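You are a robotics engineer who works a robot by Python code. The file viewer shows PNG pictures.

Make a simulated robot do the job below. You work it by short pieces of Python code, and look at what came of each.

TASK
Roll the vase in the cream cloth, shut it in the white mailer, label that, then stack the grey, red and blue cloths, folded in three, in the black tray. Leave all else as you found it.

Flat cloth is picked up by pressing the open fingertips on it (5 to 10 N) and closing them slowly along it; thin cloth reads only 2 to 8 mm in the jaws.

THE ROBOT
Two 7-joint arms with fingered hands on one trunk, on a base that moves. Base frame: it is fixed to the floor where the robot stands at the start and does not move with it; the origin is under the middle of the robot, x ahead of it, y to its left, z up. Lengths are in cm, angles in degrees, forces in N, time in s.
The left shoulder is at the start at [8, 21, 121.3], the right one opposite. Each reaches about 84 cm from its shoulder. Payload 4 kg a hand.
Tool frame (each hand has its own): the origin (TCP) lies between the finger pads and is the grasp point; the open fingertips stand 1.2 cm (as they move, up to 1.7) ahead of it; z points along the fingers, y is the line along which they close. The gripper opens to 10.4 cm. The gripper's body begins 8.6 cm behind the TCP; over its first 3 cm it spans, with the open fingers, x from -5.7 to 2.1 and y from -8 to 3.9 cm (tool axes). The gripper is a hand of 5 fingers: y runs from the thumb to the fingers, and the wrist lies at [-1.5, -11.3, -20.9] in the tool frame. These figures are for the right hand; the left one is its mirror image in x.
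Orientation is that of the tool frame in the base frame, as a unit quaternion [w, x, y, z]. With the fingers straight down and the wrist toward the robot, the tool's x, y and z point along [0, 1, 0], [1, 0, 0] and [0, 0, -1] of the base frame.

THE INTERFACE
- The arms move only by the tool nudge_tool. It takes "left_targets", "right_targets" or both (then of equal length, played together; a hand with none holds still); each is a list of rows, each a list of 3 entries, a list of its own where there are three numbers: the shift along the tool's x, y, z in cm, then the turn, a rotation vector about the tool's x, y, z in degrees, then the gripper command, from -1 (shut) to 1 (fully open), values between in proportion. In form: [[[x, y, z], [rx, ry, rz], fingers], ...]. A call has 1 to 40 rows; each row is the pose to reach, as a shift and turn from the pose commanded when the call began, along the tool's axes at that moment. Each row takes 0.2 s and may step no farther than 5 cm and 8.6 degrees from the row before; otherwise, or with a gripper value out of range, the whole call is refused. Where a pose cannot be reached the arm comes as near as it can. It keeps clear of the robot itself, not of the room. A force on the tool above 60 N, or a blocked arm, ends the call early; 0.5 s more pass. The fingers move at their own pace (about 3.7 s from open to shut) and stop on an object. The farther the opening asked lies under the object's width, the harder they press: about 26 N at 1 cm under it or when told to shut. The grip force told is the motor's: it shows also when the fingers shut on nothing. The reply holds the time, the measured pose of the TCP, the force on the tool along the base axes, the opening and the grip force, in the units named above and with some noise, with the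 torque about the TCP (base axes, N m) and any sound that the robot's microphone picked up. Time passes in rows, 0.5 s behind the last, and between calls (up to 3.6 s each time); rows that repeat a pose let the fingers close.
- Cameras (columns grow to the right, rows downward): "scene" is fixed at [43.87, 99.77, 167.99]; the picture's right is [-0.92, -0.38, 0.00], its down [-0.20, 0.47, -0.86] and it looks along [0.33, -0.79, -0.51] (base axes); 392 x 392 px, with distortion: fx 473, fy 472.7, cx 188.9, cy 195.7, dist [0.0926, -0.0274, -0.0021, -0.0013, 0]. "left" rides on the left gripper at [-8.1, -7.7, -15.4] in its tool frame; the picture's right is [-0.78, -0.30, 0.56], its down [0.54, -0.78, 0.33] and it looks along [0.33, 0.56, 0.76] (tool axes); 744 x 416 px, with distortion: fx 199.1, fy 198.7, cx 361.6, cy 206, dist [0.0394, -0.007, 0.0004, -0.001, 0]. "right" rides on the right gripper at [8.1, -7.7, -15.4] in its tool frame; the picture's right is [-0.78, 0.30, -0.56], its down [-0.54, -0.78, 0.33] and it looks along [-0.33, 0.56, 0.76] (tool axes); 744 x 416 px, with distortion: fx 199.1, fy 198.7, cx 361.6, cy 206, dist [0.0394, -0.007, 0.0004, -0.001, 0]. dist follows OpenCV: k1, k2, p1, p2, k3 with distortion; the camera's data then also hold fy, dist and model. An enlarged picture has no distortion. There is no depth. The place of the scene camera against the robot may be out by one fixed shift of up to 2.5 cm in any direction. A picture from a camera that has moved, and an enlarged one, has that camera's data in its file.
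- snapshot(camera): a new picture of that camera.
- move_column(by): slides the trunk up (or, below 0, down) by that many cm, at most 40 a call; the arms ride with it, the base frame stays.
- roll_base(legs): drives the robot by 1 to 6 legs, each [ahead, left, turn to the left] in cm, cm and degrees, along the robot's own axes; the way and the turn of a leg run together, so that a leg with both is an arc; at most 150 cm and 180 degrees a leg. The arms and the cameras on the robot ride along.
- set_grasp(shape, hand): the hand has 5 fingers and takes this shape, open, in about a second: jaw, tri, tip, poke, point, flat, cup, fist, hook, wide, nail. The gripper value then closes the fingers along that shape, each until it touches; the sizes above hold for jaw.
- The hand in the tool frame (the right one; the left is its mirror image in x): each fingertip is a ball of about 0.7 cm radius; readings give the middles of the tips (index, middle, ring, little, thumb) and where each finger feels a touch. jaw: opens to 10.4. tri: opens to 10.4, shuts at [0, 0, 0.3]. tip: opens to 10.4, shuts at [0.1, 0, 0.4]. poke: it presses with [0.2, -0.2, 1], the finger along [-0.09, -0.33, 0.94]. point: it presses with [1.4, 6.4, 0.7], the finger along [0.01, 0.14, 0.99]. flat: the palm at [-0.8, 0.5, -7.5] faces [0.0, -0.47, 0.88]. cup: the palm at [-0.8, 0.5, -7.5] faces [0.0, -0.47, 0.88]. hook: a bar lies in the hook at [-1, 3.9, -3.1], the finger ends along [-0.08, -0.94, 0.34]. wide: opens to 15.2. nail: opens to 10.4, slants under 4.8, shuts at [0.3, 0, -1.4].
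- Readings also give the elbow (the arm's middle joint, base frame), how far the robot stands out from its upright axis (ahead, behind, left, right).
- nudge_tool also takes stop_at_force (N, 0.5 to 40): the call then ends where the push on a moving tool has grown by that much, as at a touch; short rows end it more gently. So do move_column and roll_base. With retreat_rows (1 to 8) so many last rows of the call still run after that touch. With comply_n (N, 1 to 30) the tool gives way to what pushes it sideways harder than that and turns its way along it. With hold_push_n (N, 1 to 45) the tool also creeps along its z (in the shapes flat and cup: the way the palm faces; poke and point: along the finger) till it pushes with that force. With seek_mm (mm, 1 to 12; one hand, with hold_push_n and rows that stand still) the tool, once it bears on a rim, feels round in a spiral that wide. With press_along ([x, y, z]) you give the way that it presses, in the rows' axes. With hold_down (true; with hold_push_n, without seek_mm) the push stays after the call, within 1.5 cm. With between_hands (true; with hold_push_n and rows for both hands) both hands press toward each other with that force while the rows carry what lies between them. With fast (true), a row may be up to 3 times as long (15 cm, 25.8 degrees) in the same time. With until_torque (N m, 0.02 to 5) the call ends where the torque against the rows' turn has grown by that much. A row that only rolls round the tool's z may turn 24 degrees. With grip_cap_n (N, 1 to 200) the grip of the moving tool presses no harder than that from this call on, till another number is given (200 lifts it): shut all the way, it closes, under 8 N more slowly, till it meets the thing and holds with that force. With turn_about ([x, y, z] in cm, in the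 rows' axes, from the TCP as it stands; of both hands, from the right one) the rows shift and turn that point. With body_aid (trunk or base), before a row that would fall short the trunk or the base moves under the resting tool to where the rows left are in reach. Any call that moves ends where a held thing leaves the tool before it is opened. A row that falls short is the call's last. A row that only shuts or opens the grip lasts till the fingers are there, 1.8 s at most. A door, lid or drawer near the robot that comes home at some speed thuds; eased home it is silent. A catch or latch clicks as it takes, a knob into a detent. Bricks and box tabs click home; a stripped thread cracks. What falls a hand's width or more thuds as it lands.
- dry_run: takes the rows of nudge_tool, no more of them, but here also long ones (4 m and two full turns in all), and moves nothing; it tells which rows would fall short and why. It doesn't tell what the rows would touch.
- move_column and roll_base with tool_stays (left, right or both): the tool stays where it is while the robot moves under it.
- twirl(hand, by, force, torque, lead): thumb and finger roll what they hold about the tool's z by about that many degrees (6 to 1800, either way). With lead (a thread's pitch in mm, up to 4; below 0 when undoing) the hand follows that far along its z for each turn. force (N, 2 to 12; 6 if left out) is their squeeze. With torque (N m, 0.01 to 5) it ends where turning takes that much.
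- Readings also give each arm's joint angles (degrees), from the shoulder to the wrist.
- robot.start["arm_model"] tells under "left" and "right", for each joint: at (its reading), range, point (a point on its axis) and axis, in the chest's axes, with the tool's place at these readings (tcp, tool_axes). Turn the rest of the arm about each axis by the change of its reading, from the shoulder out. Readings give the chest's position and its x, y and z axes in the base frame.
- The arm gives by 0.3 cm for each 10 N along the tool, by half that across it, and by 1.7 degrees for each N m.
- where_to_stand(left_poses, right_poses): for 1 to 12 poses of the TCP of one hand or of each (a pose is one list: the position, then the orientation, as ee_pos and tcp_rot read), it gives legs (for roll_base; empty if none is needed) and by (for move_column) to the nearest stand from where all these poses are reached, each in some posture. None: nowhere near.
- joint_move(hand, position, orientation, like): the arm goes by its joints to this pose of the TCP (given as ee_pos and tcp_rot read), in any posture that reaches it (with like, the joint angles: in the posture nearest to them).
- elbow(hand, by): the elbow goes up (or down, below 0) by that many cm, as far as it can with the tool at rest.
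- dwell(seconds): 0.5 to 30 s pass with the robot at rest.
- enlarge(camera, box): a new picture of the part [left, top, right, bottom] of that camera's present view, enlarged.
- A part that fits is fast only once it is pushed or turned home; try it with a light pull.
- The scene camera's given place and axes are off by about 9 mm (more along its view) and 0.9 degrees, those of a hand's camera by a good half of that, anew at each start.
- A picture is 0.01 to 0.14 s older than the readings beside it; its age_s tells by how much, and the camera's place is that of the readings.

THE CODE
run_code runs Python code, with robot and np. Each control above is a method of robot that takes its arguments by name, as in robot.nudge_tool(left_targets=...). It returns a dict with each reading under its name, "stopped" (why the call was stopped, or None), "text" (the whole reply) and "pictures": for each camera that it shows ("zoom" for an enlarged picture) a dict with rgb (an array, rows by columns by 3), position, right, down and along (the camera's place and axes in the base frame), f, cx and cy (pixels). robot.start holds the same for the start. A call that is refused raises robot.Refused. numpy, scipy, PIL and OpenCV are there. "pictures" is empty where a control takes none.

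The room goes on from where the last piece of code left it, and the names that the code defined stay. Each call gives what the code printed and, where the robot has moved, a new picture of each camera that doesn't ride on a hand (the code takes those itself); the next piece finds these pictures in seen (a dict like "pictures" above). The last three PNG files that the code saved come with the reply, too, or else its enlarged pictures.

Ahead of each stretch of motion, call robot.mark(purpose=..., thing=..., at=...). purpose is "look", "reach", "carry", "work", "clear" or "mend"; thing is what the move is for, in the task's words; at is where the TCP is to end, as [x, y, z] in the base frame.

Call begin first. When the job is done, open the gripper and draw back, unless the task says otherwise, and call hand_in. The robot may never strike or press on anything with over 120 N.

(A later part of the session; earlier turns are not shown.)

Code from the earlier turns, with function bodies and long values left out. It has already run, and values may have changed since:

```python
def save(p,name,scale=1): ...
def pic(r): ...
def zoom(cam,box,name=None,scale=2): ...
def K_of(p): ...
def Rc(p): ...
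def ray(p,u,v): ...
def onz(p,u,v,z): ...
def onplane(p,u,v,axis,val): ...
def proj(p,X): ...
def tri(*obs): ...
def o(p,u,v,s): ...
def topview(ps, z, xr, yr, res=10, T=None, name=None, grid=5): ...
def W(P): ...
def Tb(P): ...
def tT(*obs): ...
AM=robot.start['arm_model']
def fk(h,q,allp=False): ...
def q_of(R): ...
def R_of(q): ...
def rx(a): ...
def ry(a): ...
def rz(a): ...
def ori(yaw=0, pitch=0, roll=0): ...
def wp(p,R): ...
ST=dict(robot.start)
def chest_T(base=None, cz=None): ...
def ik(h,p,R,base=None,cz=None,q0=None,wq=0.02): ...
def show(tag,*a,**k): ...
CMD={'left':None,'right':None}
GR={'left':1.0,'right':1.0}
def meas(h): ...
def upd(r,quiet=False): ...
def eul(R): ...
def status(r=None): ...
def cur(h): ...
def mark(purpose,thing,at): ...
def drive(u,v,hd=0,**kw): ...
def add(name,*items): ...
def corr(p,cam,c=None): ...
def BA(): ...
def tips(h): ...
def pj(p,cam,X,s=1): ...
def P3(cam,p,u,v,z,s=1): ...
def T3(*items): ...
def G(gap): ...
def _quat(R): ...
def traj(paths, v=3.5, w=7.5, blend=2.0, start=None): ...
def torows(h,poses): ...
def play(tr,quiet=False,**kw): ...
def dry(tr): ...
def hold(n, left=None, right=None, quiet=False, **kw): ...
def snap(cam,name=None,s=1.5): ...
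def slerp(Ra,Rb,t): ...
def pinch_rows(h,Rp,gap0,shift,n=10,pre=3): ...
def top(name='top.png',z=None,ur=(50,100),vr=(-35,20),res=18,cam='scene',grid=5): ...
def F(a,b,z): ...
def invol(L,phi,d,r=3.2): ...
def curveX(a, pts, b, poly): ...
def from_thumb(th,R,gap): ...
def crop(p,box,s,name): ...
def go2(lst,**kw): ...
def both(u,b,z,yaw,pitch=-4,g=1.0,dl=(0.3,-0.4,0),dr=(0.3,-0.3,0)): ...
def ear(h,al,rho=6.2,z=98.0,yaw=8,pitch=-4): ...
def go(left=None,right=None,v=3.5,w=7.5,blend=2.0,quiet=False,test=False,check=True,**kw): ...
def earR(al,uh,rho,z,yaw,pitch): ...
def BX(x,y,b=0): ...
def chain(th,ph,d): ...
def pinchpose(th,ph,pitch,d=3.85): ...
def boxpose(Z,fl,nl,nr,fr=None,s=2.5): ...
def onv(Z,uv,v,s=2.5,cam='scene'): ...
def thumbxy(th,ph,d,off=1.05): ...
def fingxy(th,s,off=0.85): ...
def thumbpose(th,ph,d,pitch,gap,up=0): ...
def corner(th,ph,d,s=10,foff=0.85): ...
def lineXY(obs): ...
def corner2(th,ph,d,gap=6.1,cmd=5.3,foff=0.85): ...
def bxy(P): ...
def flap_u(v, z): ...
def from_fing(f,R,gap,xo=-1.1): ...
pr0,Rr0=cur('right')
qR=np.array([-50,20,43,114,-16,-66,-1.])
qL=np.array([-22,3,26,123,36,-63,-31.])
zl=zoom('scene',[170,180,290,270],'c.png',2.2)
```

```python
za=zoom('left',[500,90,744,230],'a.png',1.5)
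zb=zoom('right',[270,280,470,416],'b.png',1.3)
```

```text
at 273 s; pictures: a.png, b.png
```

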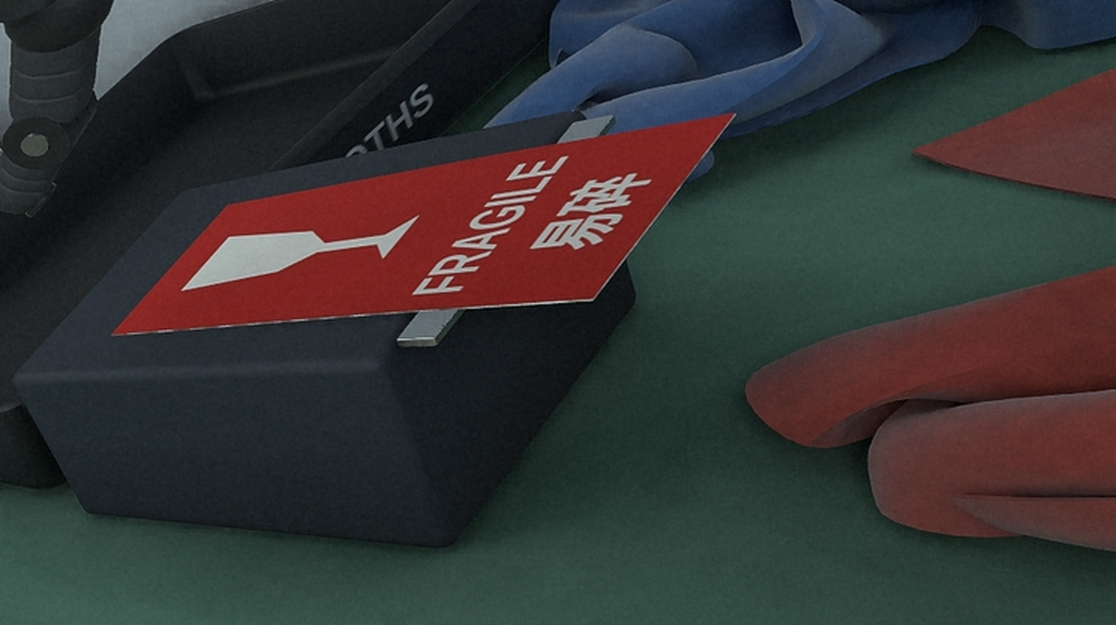

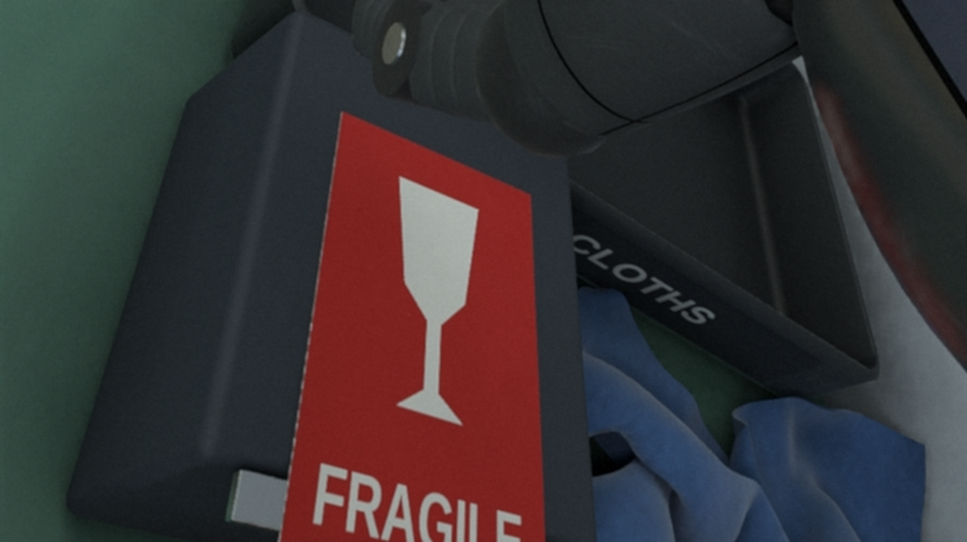

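```python
print(T3(('left',za,112,334,1.5),('right',zb,342,112,1.3)))
print(T3(('left',za,228,205,1.5),('right',zb,531,195,1.3)))
print(T3(('left',za,415,295,1.5),('right',zb,312,523,1.3)))
print(T3(('left',za,735,114,1.5),('scene',zl,405,395,2.2)))
for nm,(u,v) in dict(nl=(593,300),nr=(735,114),fl=(112,334),fr=(228,205),bar1=(436,343),bar2=(614,117)).items(): print(nm,P3('left',za,u,v,87.75,1.5).round(2))
print('red corner',T3(('left',za,912,152,1.5),('scene',zl,408,428,2.2)))
zr=zoom('left',[620,90,744,230],'a.png',1.5)
zs=zoom('scene',[215,205,295,265],'b.png',2.2)
```

```text
(array([ 82.73, -29.79,  88.06]), [0.05, 0.05])
(array([ 82.9 , -37.37,  87.94]), [0.04, 0.04])
(array([ 74.3 , -29.91,  88.73]), [0.29, 0.29])
(array([ 71.67, -37.41,  87.83]), [0.07, 0.07])
nl [ 71.66 -30.17  87.75]
nr [ 71.74 -37.69  87.75]
fl [ 83.04 -30.22  87.75]
fr [ 83.09 -37.71  87.75]
bar1 [ 73.92 -28.78  87.75]
bar2 [ 74.08 -38.71  87.75]
red corner (array([ 71.53, -45.  ,  81.04]), [0.09, 0.09])
at 273 s; pictures: a.png, b.png
```

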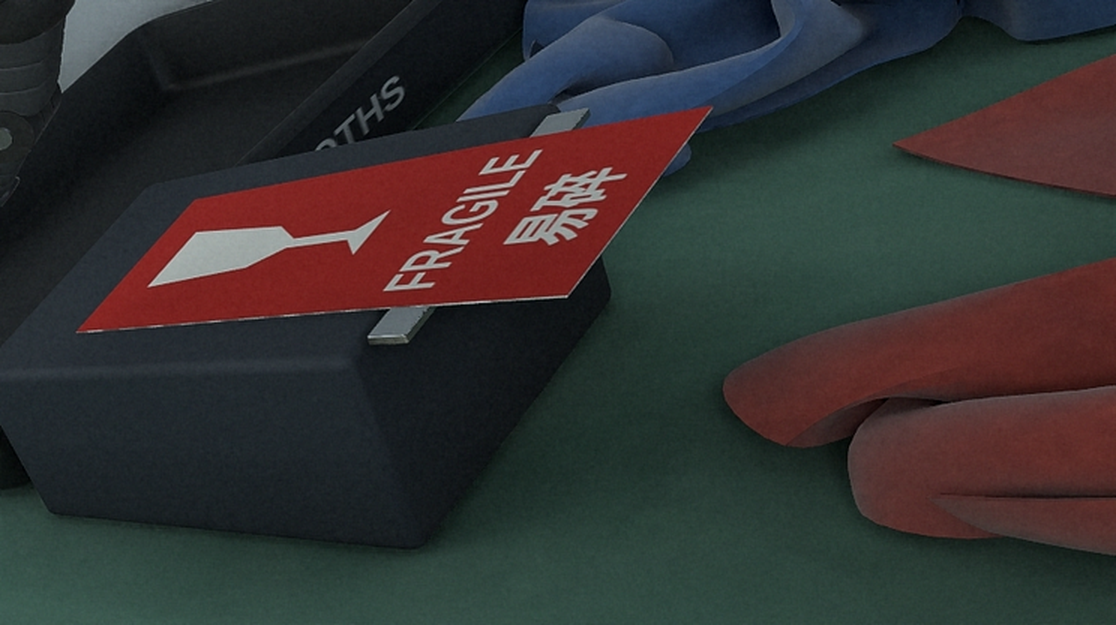

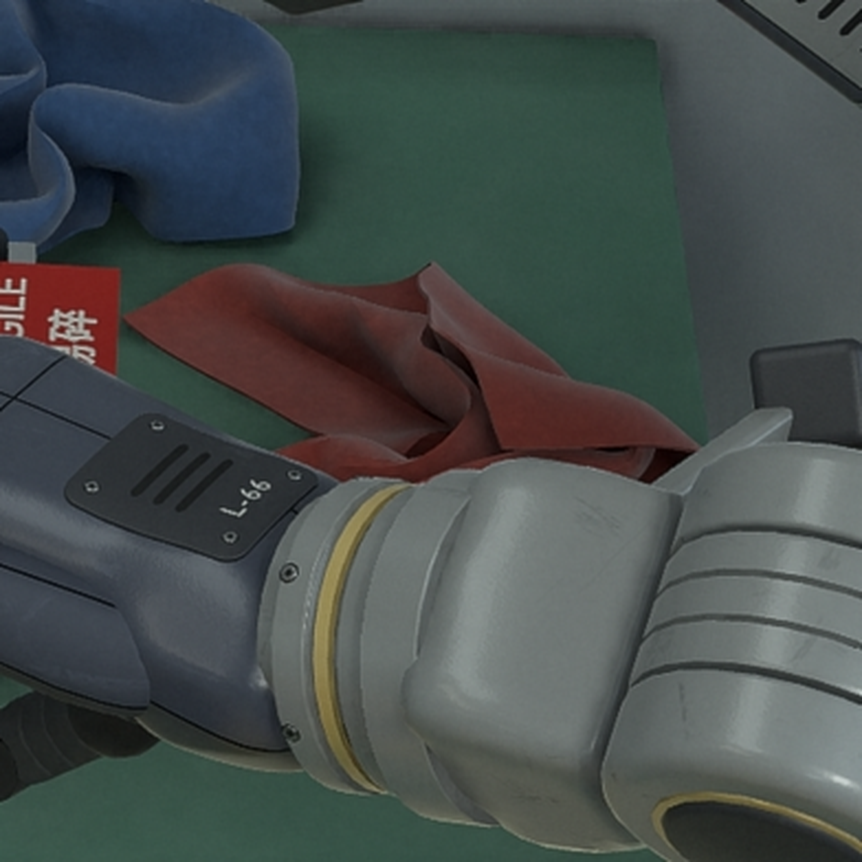

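```python
RP=ori(0,58)
mark('reach','label',[72.3,-33.5,88.3])
r=go(right=[(np.array([70,-32,94.]),ori(0,48),G(3.6)),(np.array([68,-33.5,89.2]),RP,None),(np.array([69.3,-33.5,88.4]),None,None)],v=[3,2,1],w=6)
print(tips('right').round(2))
za=zoom('left',[500,90,744,230],'a.png',1.5)
pr=snap('right','b.png',1.5)
```

```text
> right joints allow a turn about the tool's z of: [150.0, -70.0]
L [76.82 -2.9  99.91] ypr [-29.7  35.1  -0.2] F [-0.6  0.6  0.1] gap 2.3 gf 0.1 q [-22   3  26 123  36 -63 -31] elb [36.  7. 91.]
R [ 69.64 -33.65  88.22] ypr [-0.  57.7  0. ] F [-0.   0.9 -0.7] gap 3.64 gf 0.0 q [ -44  -41   15  106 -122  -39  137] elb [ 21. -49. 100.]
t 276.3 base [ 28.33 -13.56] 0.2 cz 121.3
[[ 71.24 -33.07  90.12]
 [ 71.27 -34.7   90.15]
 [ 71.02 -36.31  90.44]
 [ 70.05 -37.8   91.25]
 [ 68.5  -33.61  85.87]]
at 276 s; pictures: scene, a.png, b.png
```

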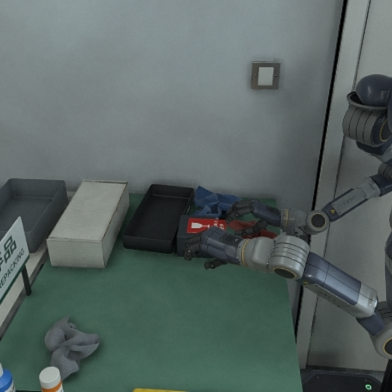

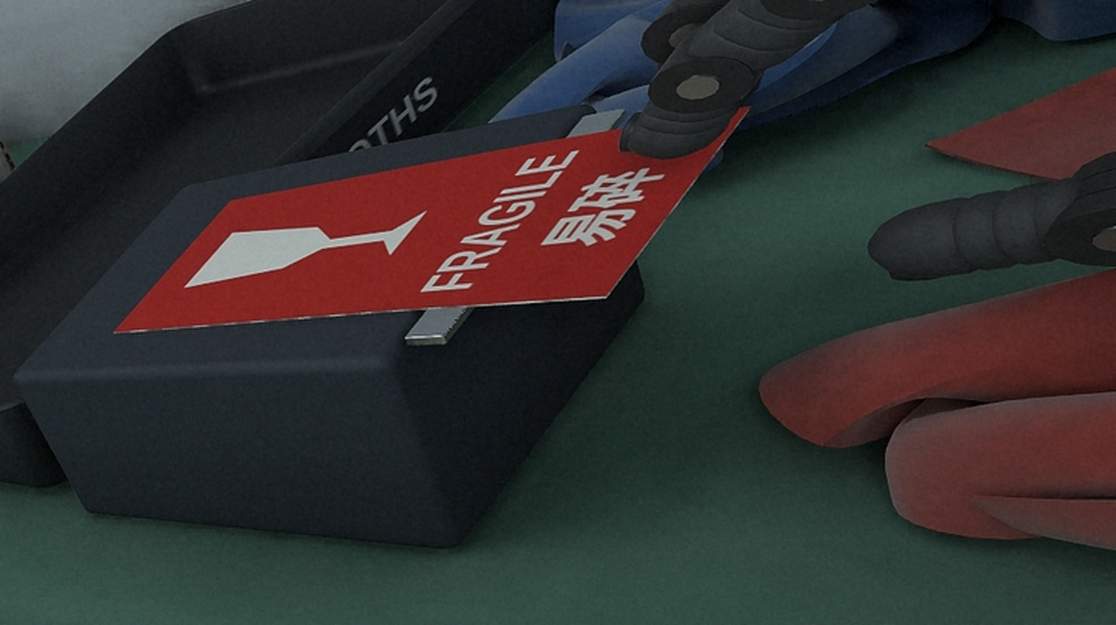

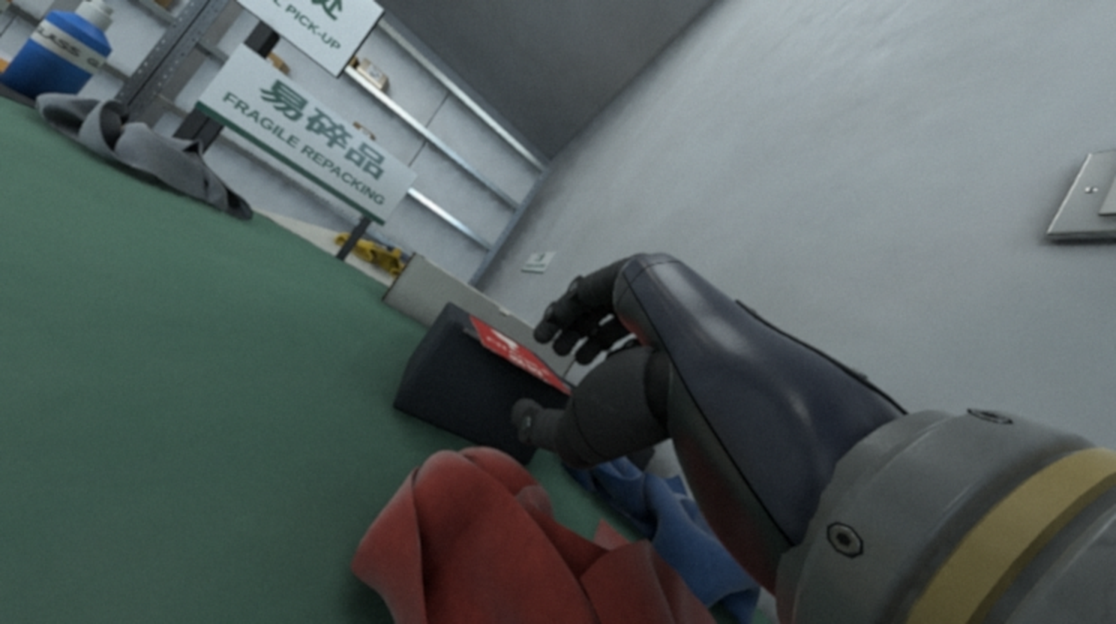

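```python
zb=zoom('right',[290,195,400,305],'b.png',1.3)
print(P3('left',za,607,297,87.9,1.5).round(2),P3('left',za,749,107,87.9,1.5).round(2))
print(pj(za,'left',tips('right'),1.5).round(0))
print(pj(zb,'right',np.array([[71.6,-29.9,87.9],[71.6,-37.45,87.9],[82.8,-29.9,87.9]]),1.3).round(0))
```

```text
[ 71.55 -29.98  87.9 ] [ 71.65 -37.45  87.9 ]
[[673. 135.]
 [704.  92.]
 [753.  36.]
 [850. -51.]
 [925. 248.]]
[[375. 144.]
 [670. 319.]
 [326.  60.]]
at 276 s; pictures: b.png
```

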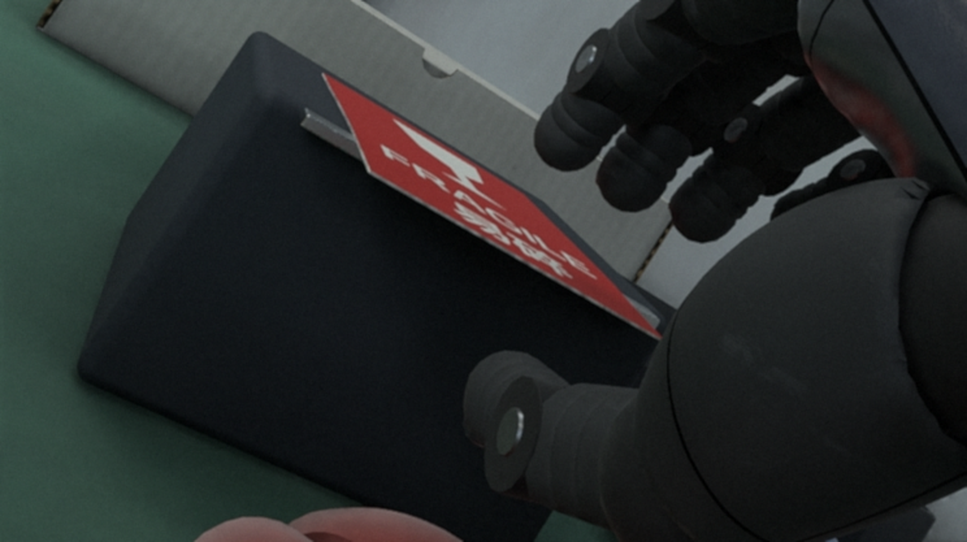

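```python
print(pj(zb,'right',tips('right'),1.3).round(0))
print(T3(('left',za,607,297,1.5),('right',zb,369,172,1.3)))
print(T3(('left',za,749,107,1.5),('right',zb,662,340,1.3)))
print(T3(('left',za,115,331,1.5),('right',zb,323,72,1.3)))
print('index',T3(('left',za,662,122,1.5),('right',zb,568,138,1.3)),tips('right')[0])
print('thumb',T3(('left',za,905,245,1.5),('right',zb,503,390,1.3)),tips('right')[4])
print(Tb(corr(zb,'right')['position']))
```

```text
[[574. 134.]
 [636. 172.]
 [706. 201.]
 [802. 216.]
 [515. 390.]]
(array([ 71.71, -30.23,  87.5 ]), [0.17, 0.17])
(array([ 71.85, -37.85,  87.5 ]), [0.15, 0.15])
(array([ 83.  , -30.13,  87.65]), [0.14, 0.14])
index (array([ 71.52, -33.27,  90.15]), [0.22, 0.22]) [ 71.24 -33.07  90.12]
thumb (array([ 68.77, -33.65,  85.81]), [0.14, 0.14]) [ 68.5  -33.61  85.87]
[ 53.01 -25.5   90.18]
at 276 s; pictures: none, as the robot has not moved
```

```python
CMD['right']=None; CMD['left']=None
pp=np.array([72.25,-33.7,87.85])
mark('reach','label',pp)
r=go(right=[(pp,RP,G(3.0))],v=1.0,blend=1,quiet=True)
r=hold(8,right=[G(2.2),G(1.5),G(0.8),-1,-1,-1,-1,-1],grip_cap_n=14)
print(tips('right').round(2))
za=zoom('left',[500,90,744,230],'a.png',1.5)
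zb=zoom('right',[290,195,400,305],'b.png',1.3)
```

```text
> right_touch: [[0.55, 0.24, 0.61], [-1.28, 0.43, 0.91], [-2.78, 0.08, 0.28], -, [0.01, -0.2, -0.08]]
  > right joints allow a turn about the tool's z of: [150.0, -80.0]
L [76.8  -2.87 99.91] ypr [-29.7  35.1  -0.2] F [-0.6  0.7  0.3] gap 2.3 gf 0.1 q [-22   3  26 123  36 -63 -31] elb [36.  7. 91.]
R [ 72.2  -33.69  88.06] ypr [-0.  58.2 -0.2] F [-1.8  0.   2.9] gap 0.0 gf 14.2 q [ -46  -37   20  104 -121  -36  137] elb [ 23. -48.  98.]
t 281.0 base [ 28.33 -13.56] 0.2 cz 121.31
[[ 72.87 -33.07  88.32]
 [ 72.91 -34.78  88.43]
 [ 72.5  -36.49  88.46]
 [ 71.36 -37.99  89.  ]
 [ 72.12 -33.62  87.44]]
at 281 s; pictures: scene, a.png, b.png
```

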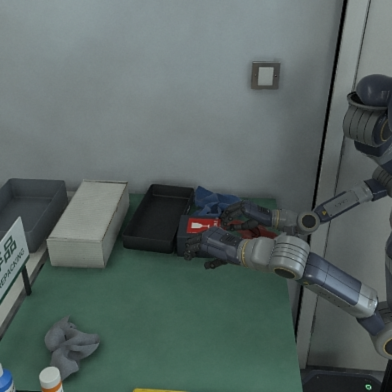

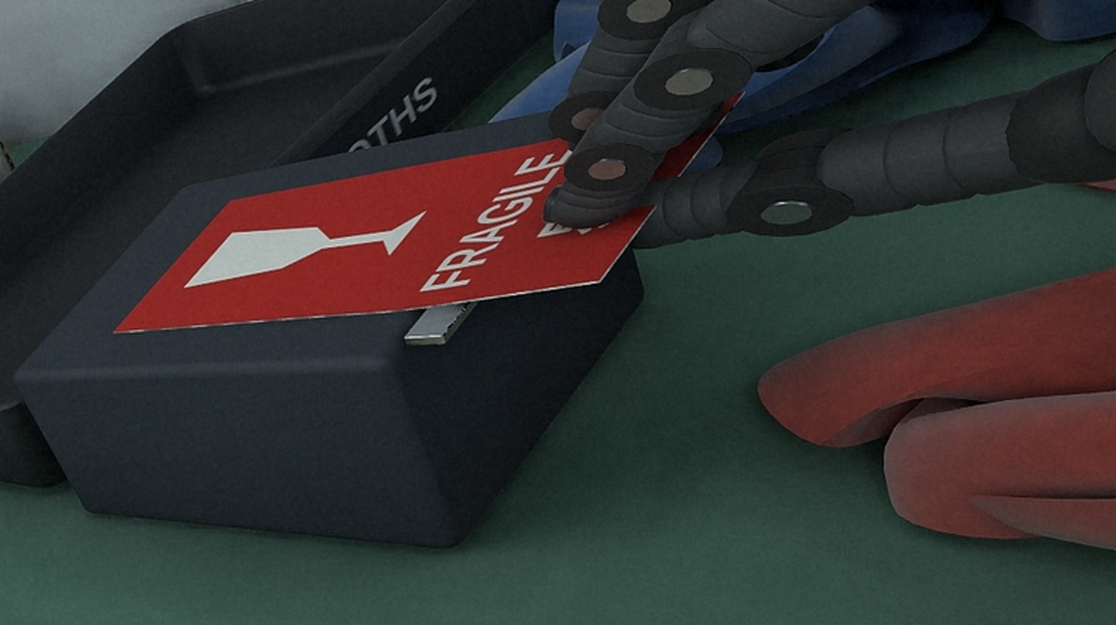

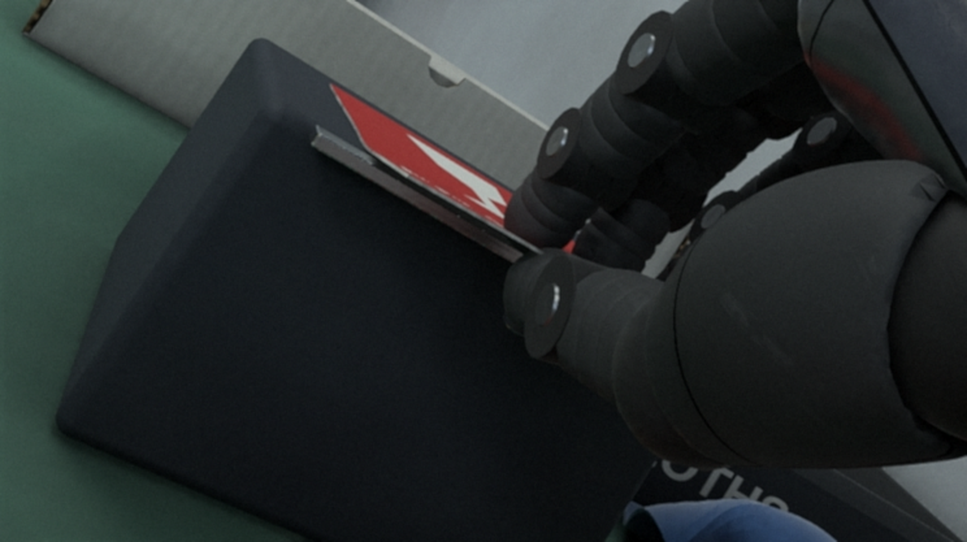

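```python
mark('carry','label',pp+[1.3,0,7])
r=go(right=[(pp+[0.25,0,1.4],None,None),(pp+[0.8,0,3.3],None,None),(pp+[1.3,0,5.5],None,None)],v=[0.5,0.7,0.9],blend=1)
za=zoom('left',[480,50,744,230],'a.png',1.5)
zb=zoom('right',[270,175,420,325],'b.png',1.3)
```

```text
> right_touch: [[0.53, 0.19, 0.38], [-1.08, 0.1, 0.38], -, -, [-0.14, 0.05, 0.28]]
  > right joints allow a turn about the tool's z of: [160.0, -60.0]
L [76.84 -2.89 99.91] ypr [-29.7  35.1  -0.2] F [-0.8  0.7  0. ] gap 2.3 gf 0.1 q [-22   3  26 123  36 -63 -31] elb [36.  7. 91.]
R [ 73.49 -33.74  93.34] ypr [ 0.  58.1  0. ] F [-0.6 -0.   0.3] gap 0.0 gf 14.2 q [ -38  -35   21  114 -114  -24  127] elb [ 22. -46.  98.]
t 283.5 base [ 28.33 -13.56] 0.2 cz 121.29
at 283 s; pictures: scene, a.png, b.png
```

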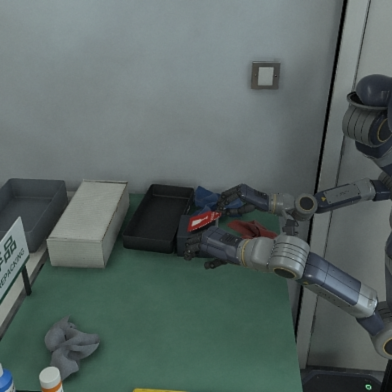

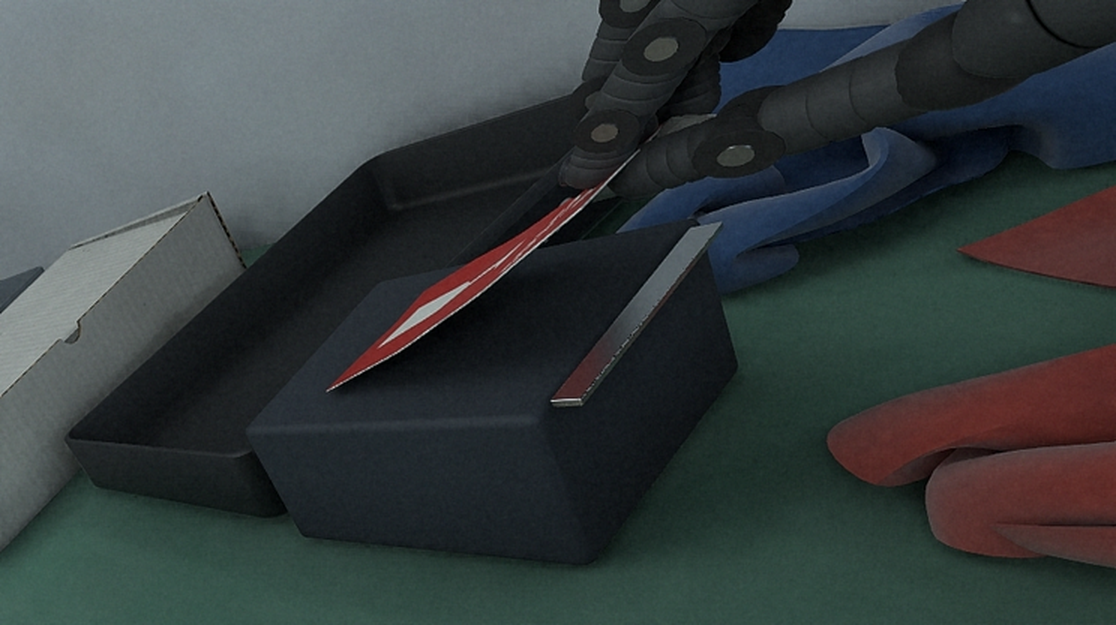

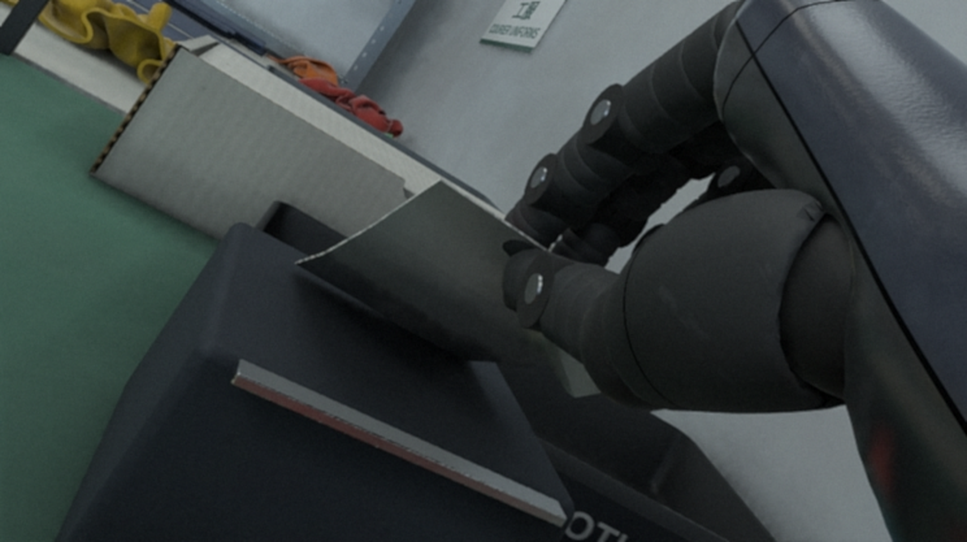

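```python
mark('carry','label',[109.8,-38.4,95.5])
r=go(right=[(pp+[1.8,0,9],None,None),(np.array([84,-35.5,100.5]),None,None),(np.array([104,-38.2,99.5]),None,None)],v=[1.2,2.5,3],blend=2)
pr=snap('right','b.png',1.5)
zs=zoom('scene',[30,160,150,280],'a.png',2)
zb=zoom('right',[240,170,440,340],'c.png',1.3)
```

```text
> right_touch: [[0.58, 0.19, 0.37], [-0.97, 0.12, 0.33], -, -, [0.08, 0.14, 0.31]]
  > right joints allow a turn about the tool's z of: [0.0, 0.0]
L [76.82 -2.87 99.92] ypr [-29.7  35.1  -0.2] F [-0.6  0.9  1.4] gap 2.3 gf 0.0 q [-22   3  26 124  36 -63 -31] elb [36.  7. 91.]
R [103.98 -38.31  99.52] ypr [-0.  58.2 -0. ] F [-0.7  0.4 -0.3] gap 0.0 gf 14.1 q [  15   33  -12   66 -122    4  129] elb [ 51. -38.  95.]
t 287.9 base [ 28.33 -13.56] 0.2 cz 121.28
at 288 s; pictures: scene, b.png, a.png, c.png
```

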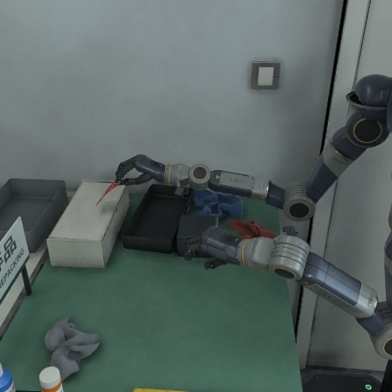

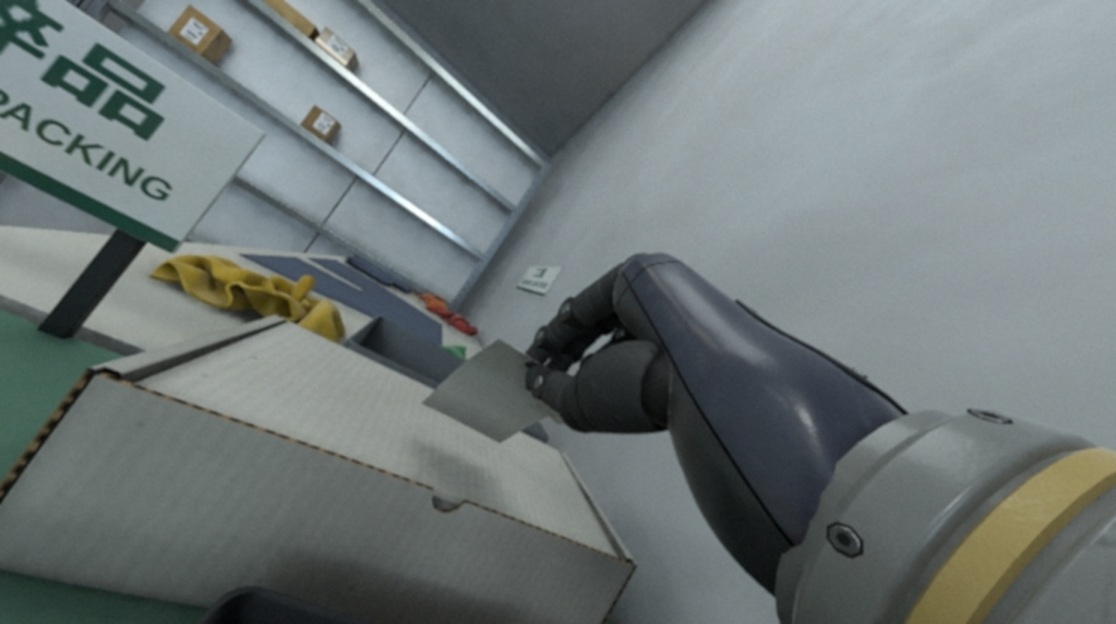

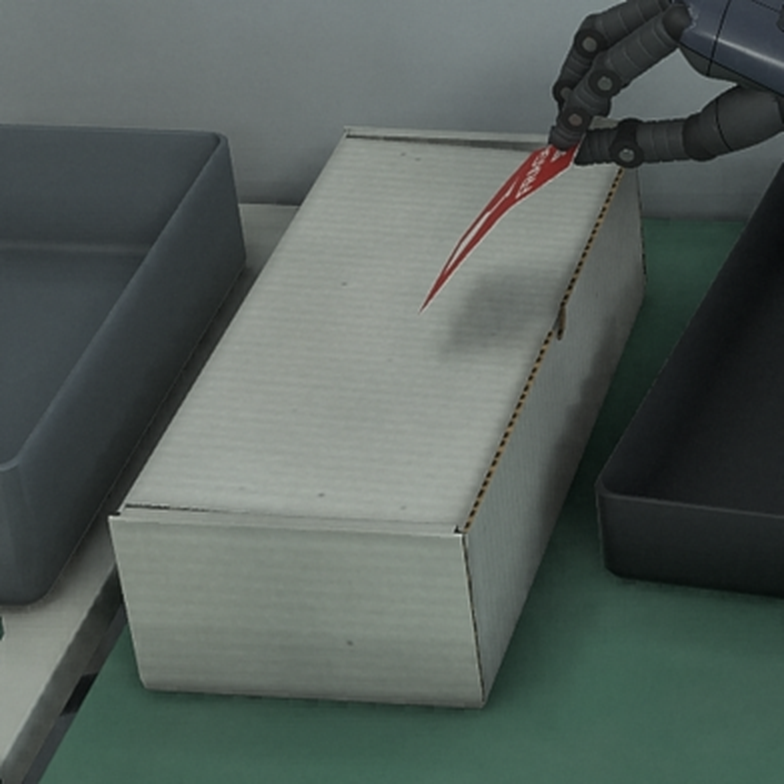

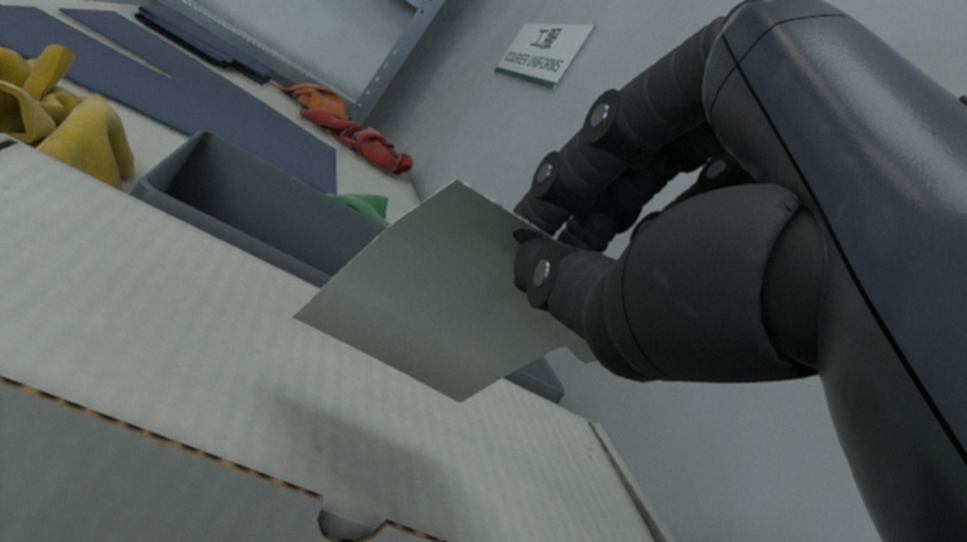

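```python
print('label far-left',T3(('scene',zs,420,313,2),('right',zb,293,317,1.3)))
for nm,(u,v) in dict(fl=(92,371),fr=(635,565),bl=(280,317),br=(563,455),notch=(447,495)).items(): print(nm,P3('right',pr,u,v,89.85,1.5).round(2))
for nm,(u,v) in dict(fl=(465,533),fr=(635,141),bl=(110,517),br=(345,129)).items(): print(nm,P3('scene',zs,u,v,89.85,2).round(2))
print(T3(('scene',zs,465,533,2),('right',pr,92,371,1.5)),T3(('scene',zs,110,517,2),('right',pr,280,317,1.5)))
print(pj(zs,'scene',tips('right'),2).round(0))
```

```text
label far-left (array([111.11, -34.56,  91.81]), [0.05, 0.05])
fl [105.3  -21.32  89.85]
fr [105.35 -55.02  89.85]
bl [120.37 -21.49  89.85]
br [119.81 -54.69  89.85]
notch [105.21 -37.92  89.85]
fl [105.64 -20.66  89.85]
fr [105.47 -55.03  89.85]
bl [121.1  -20.53  89.85]
br [120.89 -55.1   89.85]
(array([105.79, -21.09,  89.54]), [0.0, 0.0]) (array([121.42, -21.18,  89.43]), [0.06, 0.06])
[[559. 134.]
 [566. 116.]
 [589. 103.]
 [613.  73.]
 [579. 141.]]
at 288 s; pictures: none, as the robot has not moved
```

```python
CMD['right']=None
mark('carry','label',[108.6,-38.1,92.0])
r=go(right=[(np.array([110.9,-38.1,98.6]),ori(0,64),None),(np.array([111.0,-38.1,96.7]),None,None),(np.array([109.7,-38.1,95.0]),ori(0,60),None),(np.array([108.95,-38.1,93.3]),ori(0,56),None),(np.array([108.6,-38.1,92.0]),ori(0,53),None)],v=[2,0.8,0.7,0.7,0.6],blend=1)
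zs=zoom('scene',[50,170,150,250],'a.png',2)
zb=zoom('right',[240,170,440,340],'c.png',1.3)
```

```text
> right_touch: [[0.57, 0.1, 0.28], [-1.02, 0.03, 0.42], [-2.49, -0.29, -0.15], -, [0.01, 0.0, 0.19]]
  > right joints allow a turn about the tool's z of: [120.0, -20.0]
L [76.81 -2.89 99.92] ypr [-29.7  35.1  -0.2] F [-0.2  0.6  0.7] gap 2.3 gf 0.0 q [-22   3  26 123  36 -63 -31] elb [36.  7. 91.]
R [108.52 -38.02  92.09] ypr [ 0.  53.1  0.2] F [0.2 0.2 2.1] gap 0.0 gf 14.4 q [  23   47  -48   41 -117  -13  151] elb [ 55. -44. 100.]
t 291.2 base [ 28.33 -13.56] 0.2 cz 121.39
at 291 s; pictures: scene, a.png, c.png
```

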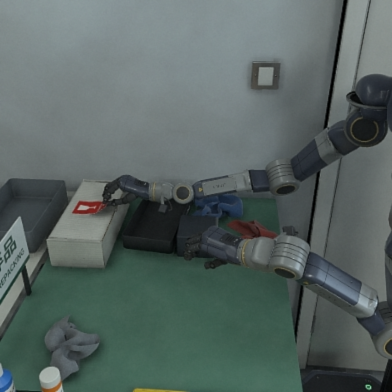

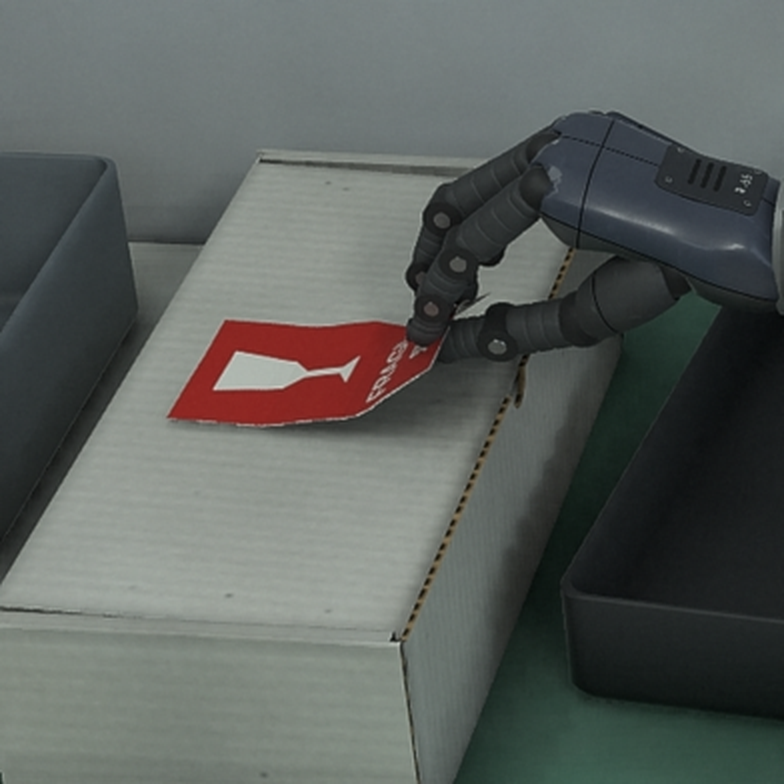

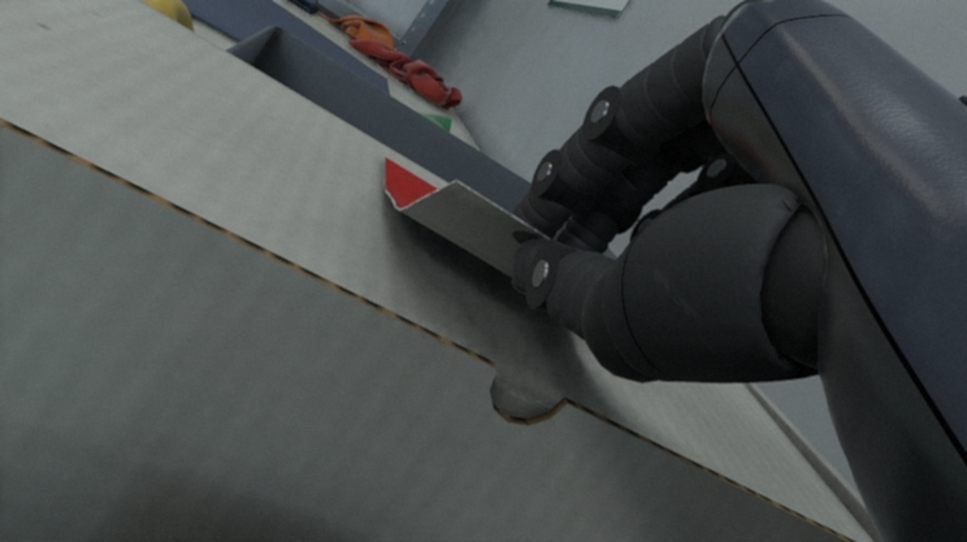

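```python
p0,R0=cur('right'); y=R0[:,1]
mark('clear','label',[104.5,-38.1,95])
r=play({'right':[(p0+y*0.5,R0,G(1.0)),(p0+y*0.9,R0,G(1.8)),(p0+y*0.9+[-0.3,0,0],R0,G(1.8))]},quiet=True)
r=go(right=[(p0+y*0.9+[-2.8,0,0.1],None,G(1.8)),(np.array([104.5,-38.1,94.5]),ori(0,40),G(3))],v=[1.0,1.5],blend=1)
zs=zoom('scene',[50,170,150,250],'a.png',2)
zb=zoom('right',[200,150,440,360],'c.png',1.3)
```

```text
> right joints allow a turn about the tool's z of: [130.0, -100.0]
L [76.82 -2.91 99.92] ypr [-29.7  35.1  -0.2] F [-0.6 -0.5  0.9] gap 2.3 gf 0.1 q [-22   3  26 124  36 -63 -31] elb [36.  7. 91.]
R [104.42 -38.07  94.46] ypr [ 0.  39.8  0.1] F [1.  1.5 1.1] gap 3.0 gf 0.1 q [ 40  61 -84  63 -14 -23  79] elb [ 55. -53. 107.]
t 295.1 base [ 28.33 -13.56] 0.2 cz 121.29
at 295 s; pictures: scene, a.png, c.png
```

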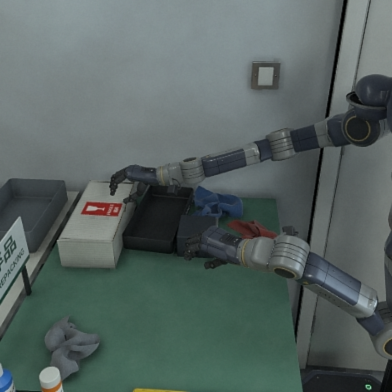

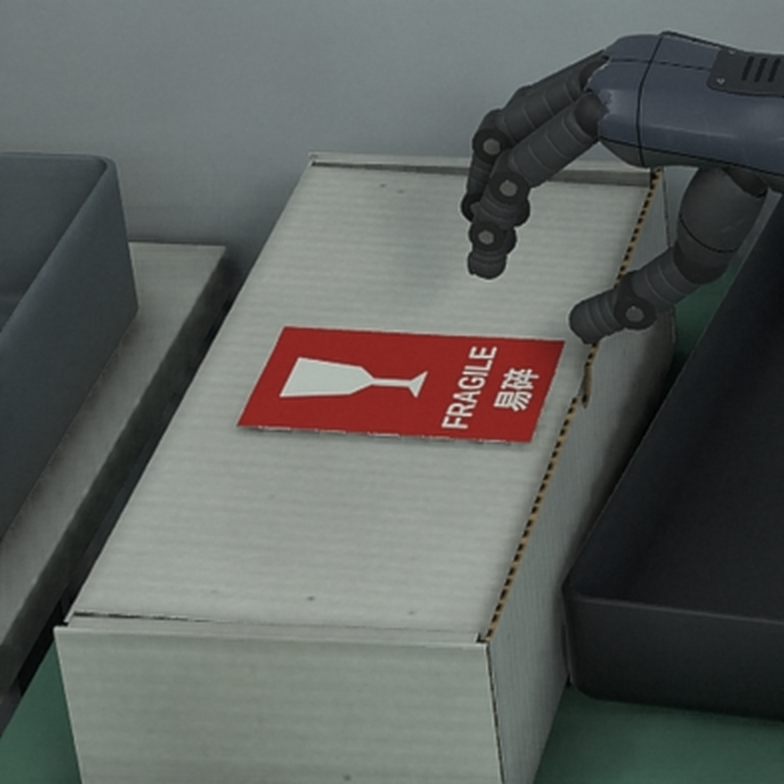

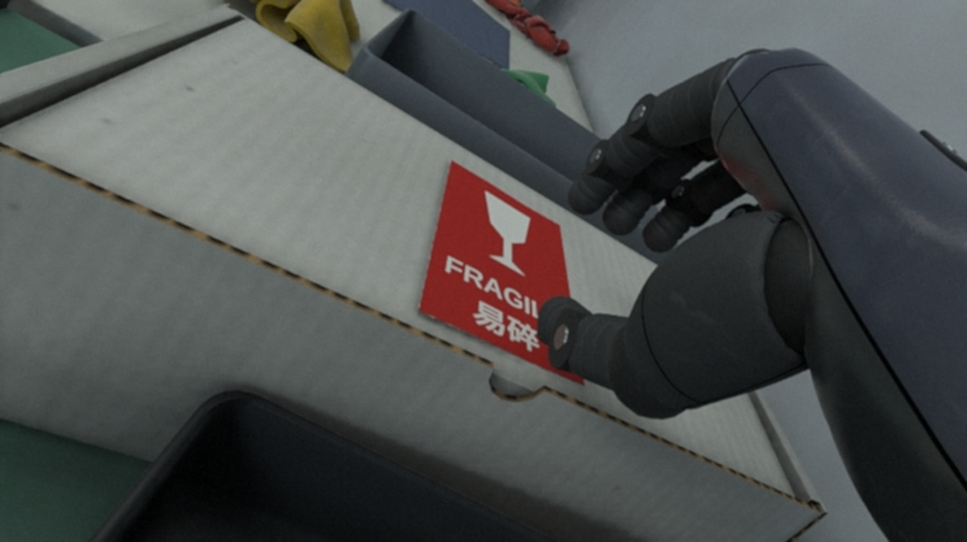

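```python
for nm,(u,v) in dict(fl=(487,641),fr=(661,170),bl=(55,627),br=(311,154)).items(): print(nm,P3('scene',zs,u,v,89.6,2).round(2))
for nm,(u,v,z) in dict(nl=(531,442,89.1),nr=(565,341,89.1),fl=(237,426,89.6),fr=(284,326,89.6)).items(): print('label',nm,P3('scene',zs,u,v,z,2).round(2))
print(T3(('scene',zs,531,442,2),('right',zb,419,313,1.3)),T3(('scene',zs,237,426,2),('right',zb,452,160,1.3)))
pS=seen['scene']
_=top('a.png',85,(80,125),(-66,-18),0.06,'scene')
mark('reach','label',[106,-38,87])
r=robot.set_grasp(shape='flat',hand='right'); upd(r); GR['right']=1.0
print(ST['right_fingertips']); print(tips('right').round(2))
pr=snap('right','b.png',1.5)
```

```text
fl [102.81 -21.28  89.6 ]
fr [103.29 -55.37  89.6 ]
bl [118.26 -20.83  89.6 ]
br [118.69 -55.58  89.6 ]
label nl [104.32 -34.7   89.1 ]
label nr [104.61 -42.07  89.1 ]
label fl [115.61 -34.14  89.6 ]
label fr [115.87 -41.49  89.6 ]
(array([104.26, -34.48,  89.25]), [0.0, 0.0]) (array([115.57, -34.01,  89.75]), [0.05, 0.05])
L [76.83 -2.91 99.92] ypr [-29.7  35.1  -0.2] F [-0.6 -0.5  1. ] gap 2.3 gf 0.1 q [-22   3  26 124  36 -63 -31] elb [36.  7. 91.]
R [104.46 -38.06  94.48] ypr [ 0.  39.8  0.1] F [1.1 1.4 1.2] gap 9.6 gf 0.1 q [ 40  61 -84  63 -14 -23  79] elb [ 55. -53. 107.]
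t 296.0 base [ 28.33 -13.56] 0.2 cz 121.3
[[1.07, 9.18, -2.08], [-1.15, 10.29, -1.66], [-3.3, 9.47, -1.99], [-5.32, 6.89, -2.97], [4.63, 5.37, -4.62]]
[[110.18 -37.01 101.95]
 [111.31 -39.23 102.34]
 [110.47 -41.38 102.06]
 [107.86 -43.4  101.16]
 [105.63 -33.45 101.48]]
at 296 s; pictures: scene, b.png
```

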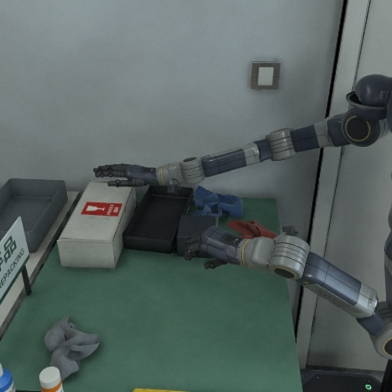

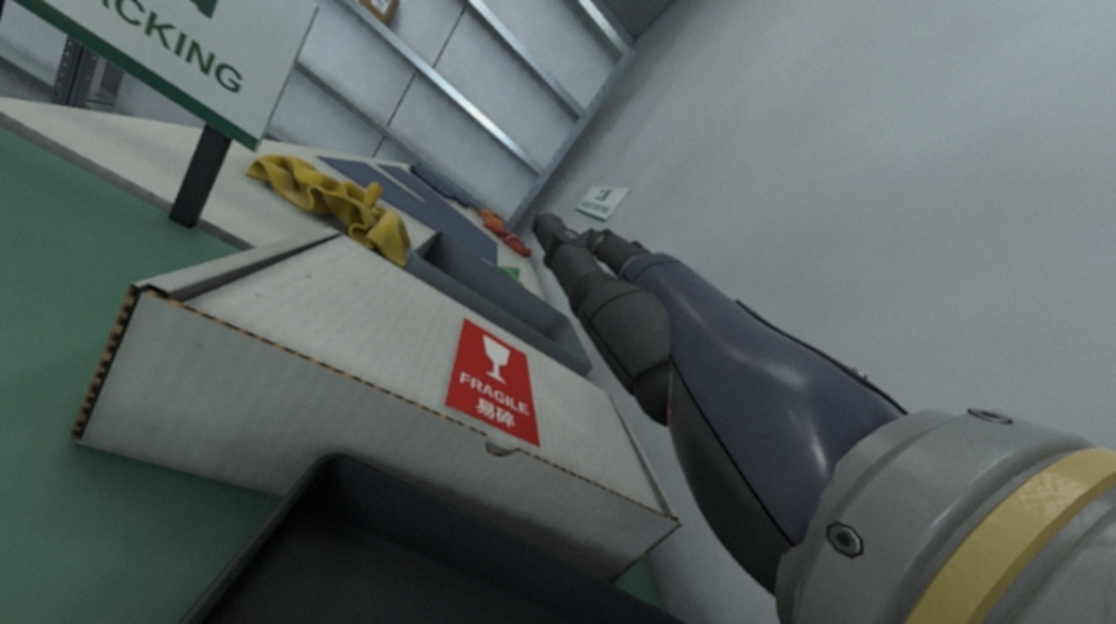

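```python
CMD['right']=None
RF=ori(0,15); mt=np.array([-1.15,10.29,-1.66])
def ft(u,z,v=-38.0): return np.array([u,v,z])-RF@mt
def lidz(u): return 89.2+(u-104.3)*0.0487
log=[]
mark('work','label',ft(113.9,90.2))
go(right=[(ft(113.9,lidz(113.9)+1.5),RF,1.0)],v=2.5,w=6,quiet=True)
for i,u in enumerate((113.9,110.05,106.3)):
    if i:
        mark('work','label',ft(u,lidz(u)+0.5))
        p0,_=cur('right')
        go(right=[(p0+[0,0,1.3],None,None),(ft(u,lidz(u)+1.4),RF,None)],v=1.5,blend=1,quiet=True,check=False)
    r=go(right=[(ft(u,lidz(u)-0.6),RF,None)],v=0.4,blend=0.5,stop_at_force=8,quiet=True,check=False)
    print(u,r['stopped'],ST['right_force'],ST.get('right_touch'),tips('right')[:3].round(2).tolist())
zs=zoom('scene',[50,170,150,250],'a.png',2)
```

```text
113.9 None [-0.3, -0.7, 2.7] [[1.2, 9.62, -1.95], [-1.01, 10.65, -1.67], [-3.26, 9.76, -1.92], None, None] [[113.15, -35.66, 90.1], [114.27, -37.82, 90.01], [113.41, -40.16, 89.98]]
110.05 None [-1.8, -1.1, 4.1] [[1.17, 9.37, -1.79], [-1.06, 10.66, -1.47], [-3.2, 9.62, -1.73], None, None] [[109.27, -35.67, 89.73], [110.32, -37.86, 89.82], [109.41, -40.06, 89.87]]
106.3 None [0.1, -0.2, 3.6] [[1.16, 9.52, -1.9], [-1.13, 10.55, -1.67], [-3.26, 9.61, -1.89], None, None] [[105.53, -35.59, 89.7], [106.69, -37.93, 89.68], [105.64, -40.08, 89.72]]
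at 306 s; pictures: scene, a.png
```

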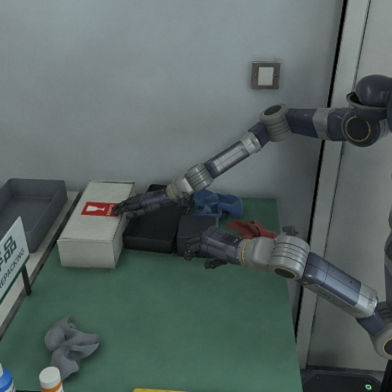

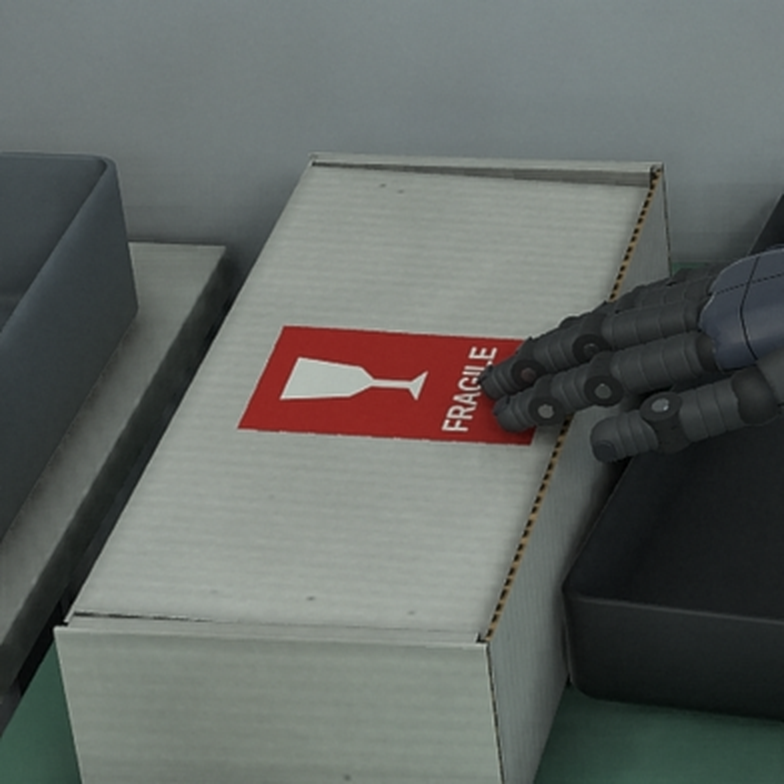

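```python
status()
zs=zoom('scene',[76,196,126,222],'a.png',2.5)
zb=zoom('right',[250,170,440,330],'b.png',1.4)
zl=zoom('left',[370,110,500,220],'c.png',1.3)
```

```text
L [76.82 -2.89 99.91] ypr [-29.7  35.1  -0.2] F [-0.7 -0.7  2.2] gap 2.3 gf 0.0 q [-22   3  26 124  36 -64 -31] elb [36.  7. 91.]
R [ 96.86 -36.82  84.66] ypr [-0.  15.7 -0. ] F [ 0.  -0.2  3.6] gap 0.0 gf 0.0 q [  41   73 -108   67   26  -31   70] elb [ 57. -55. 113.]
t 305.9 base [ 28.33 -13.56] 0.2 cz 121.23
at 306 s; pictures: a.png, b.png, c.png
```

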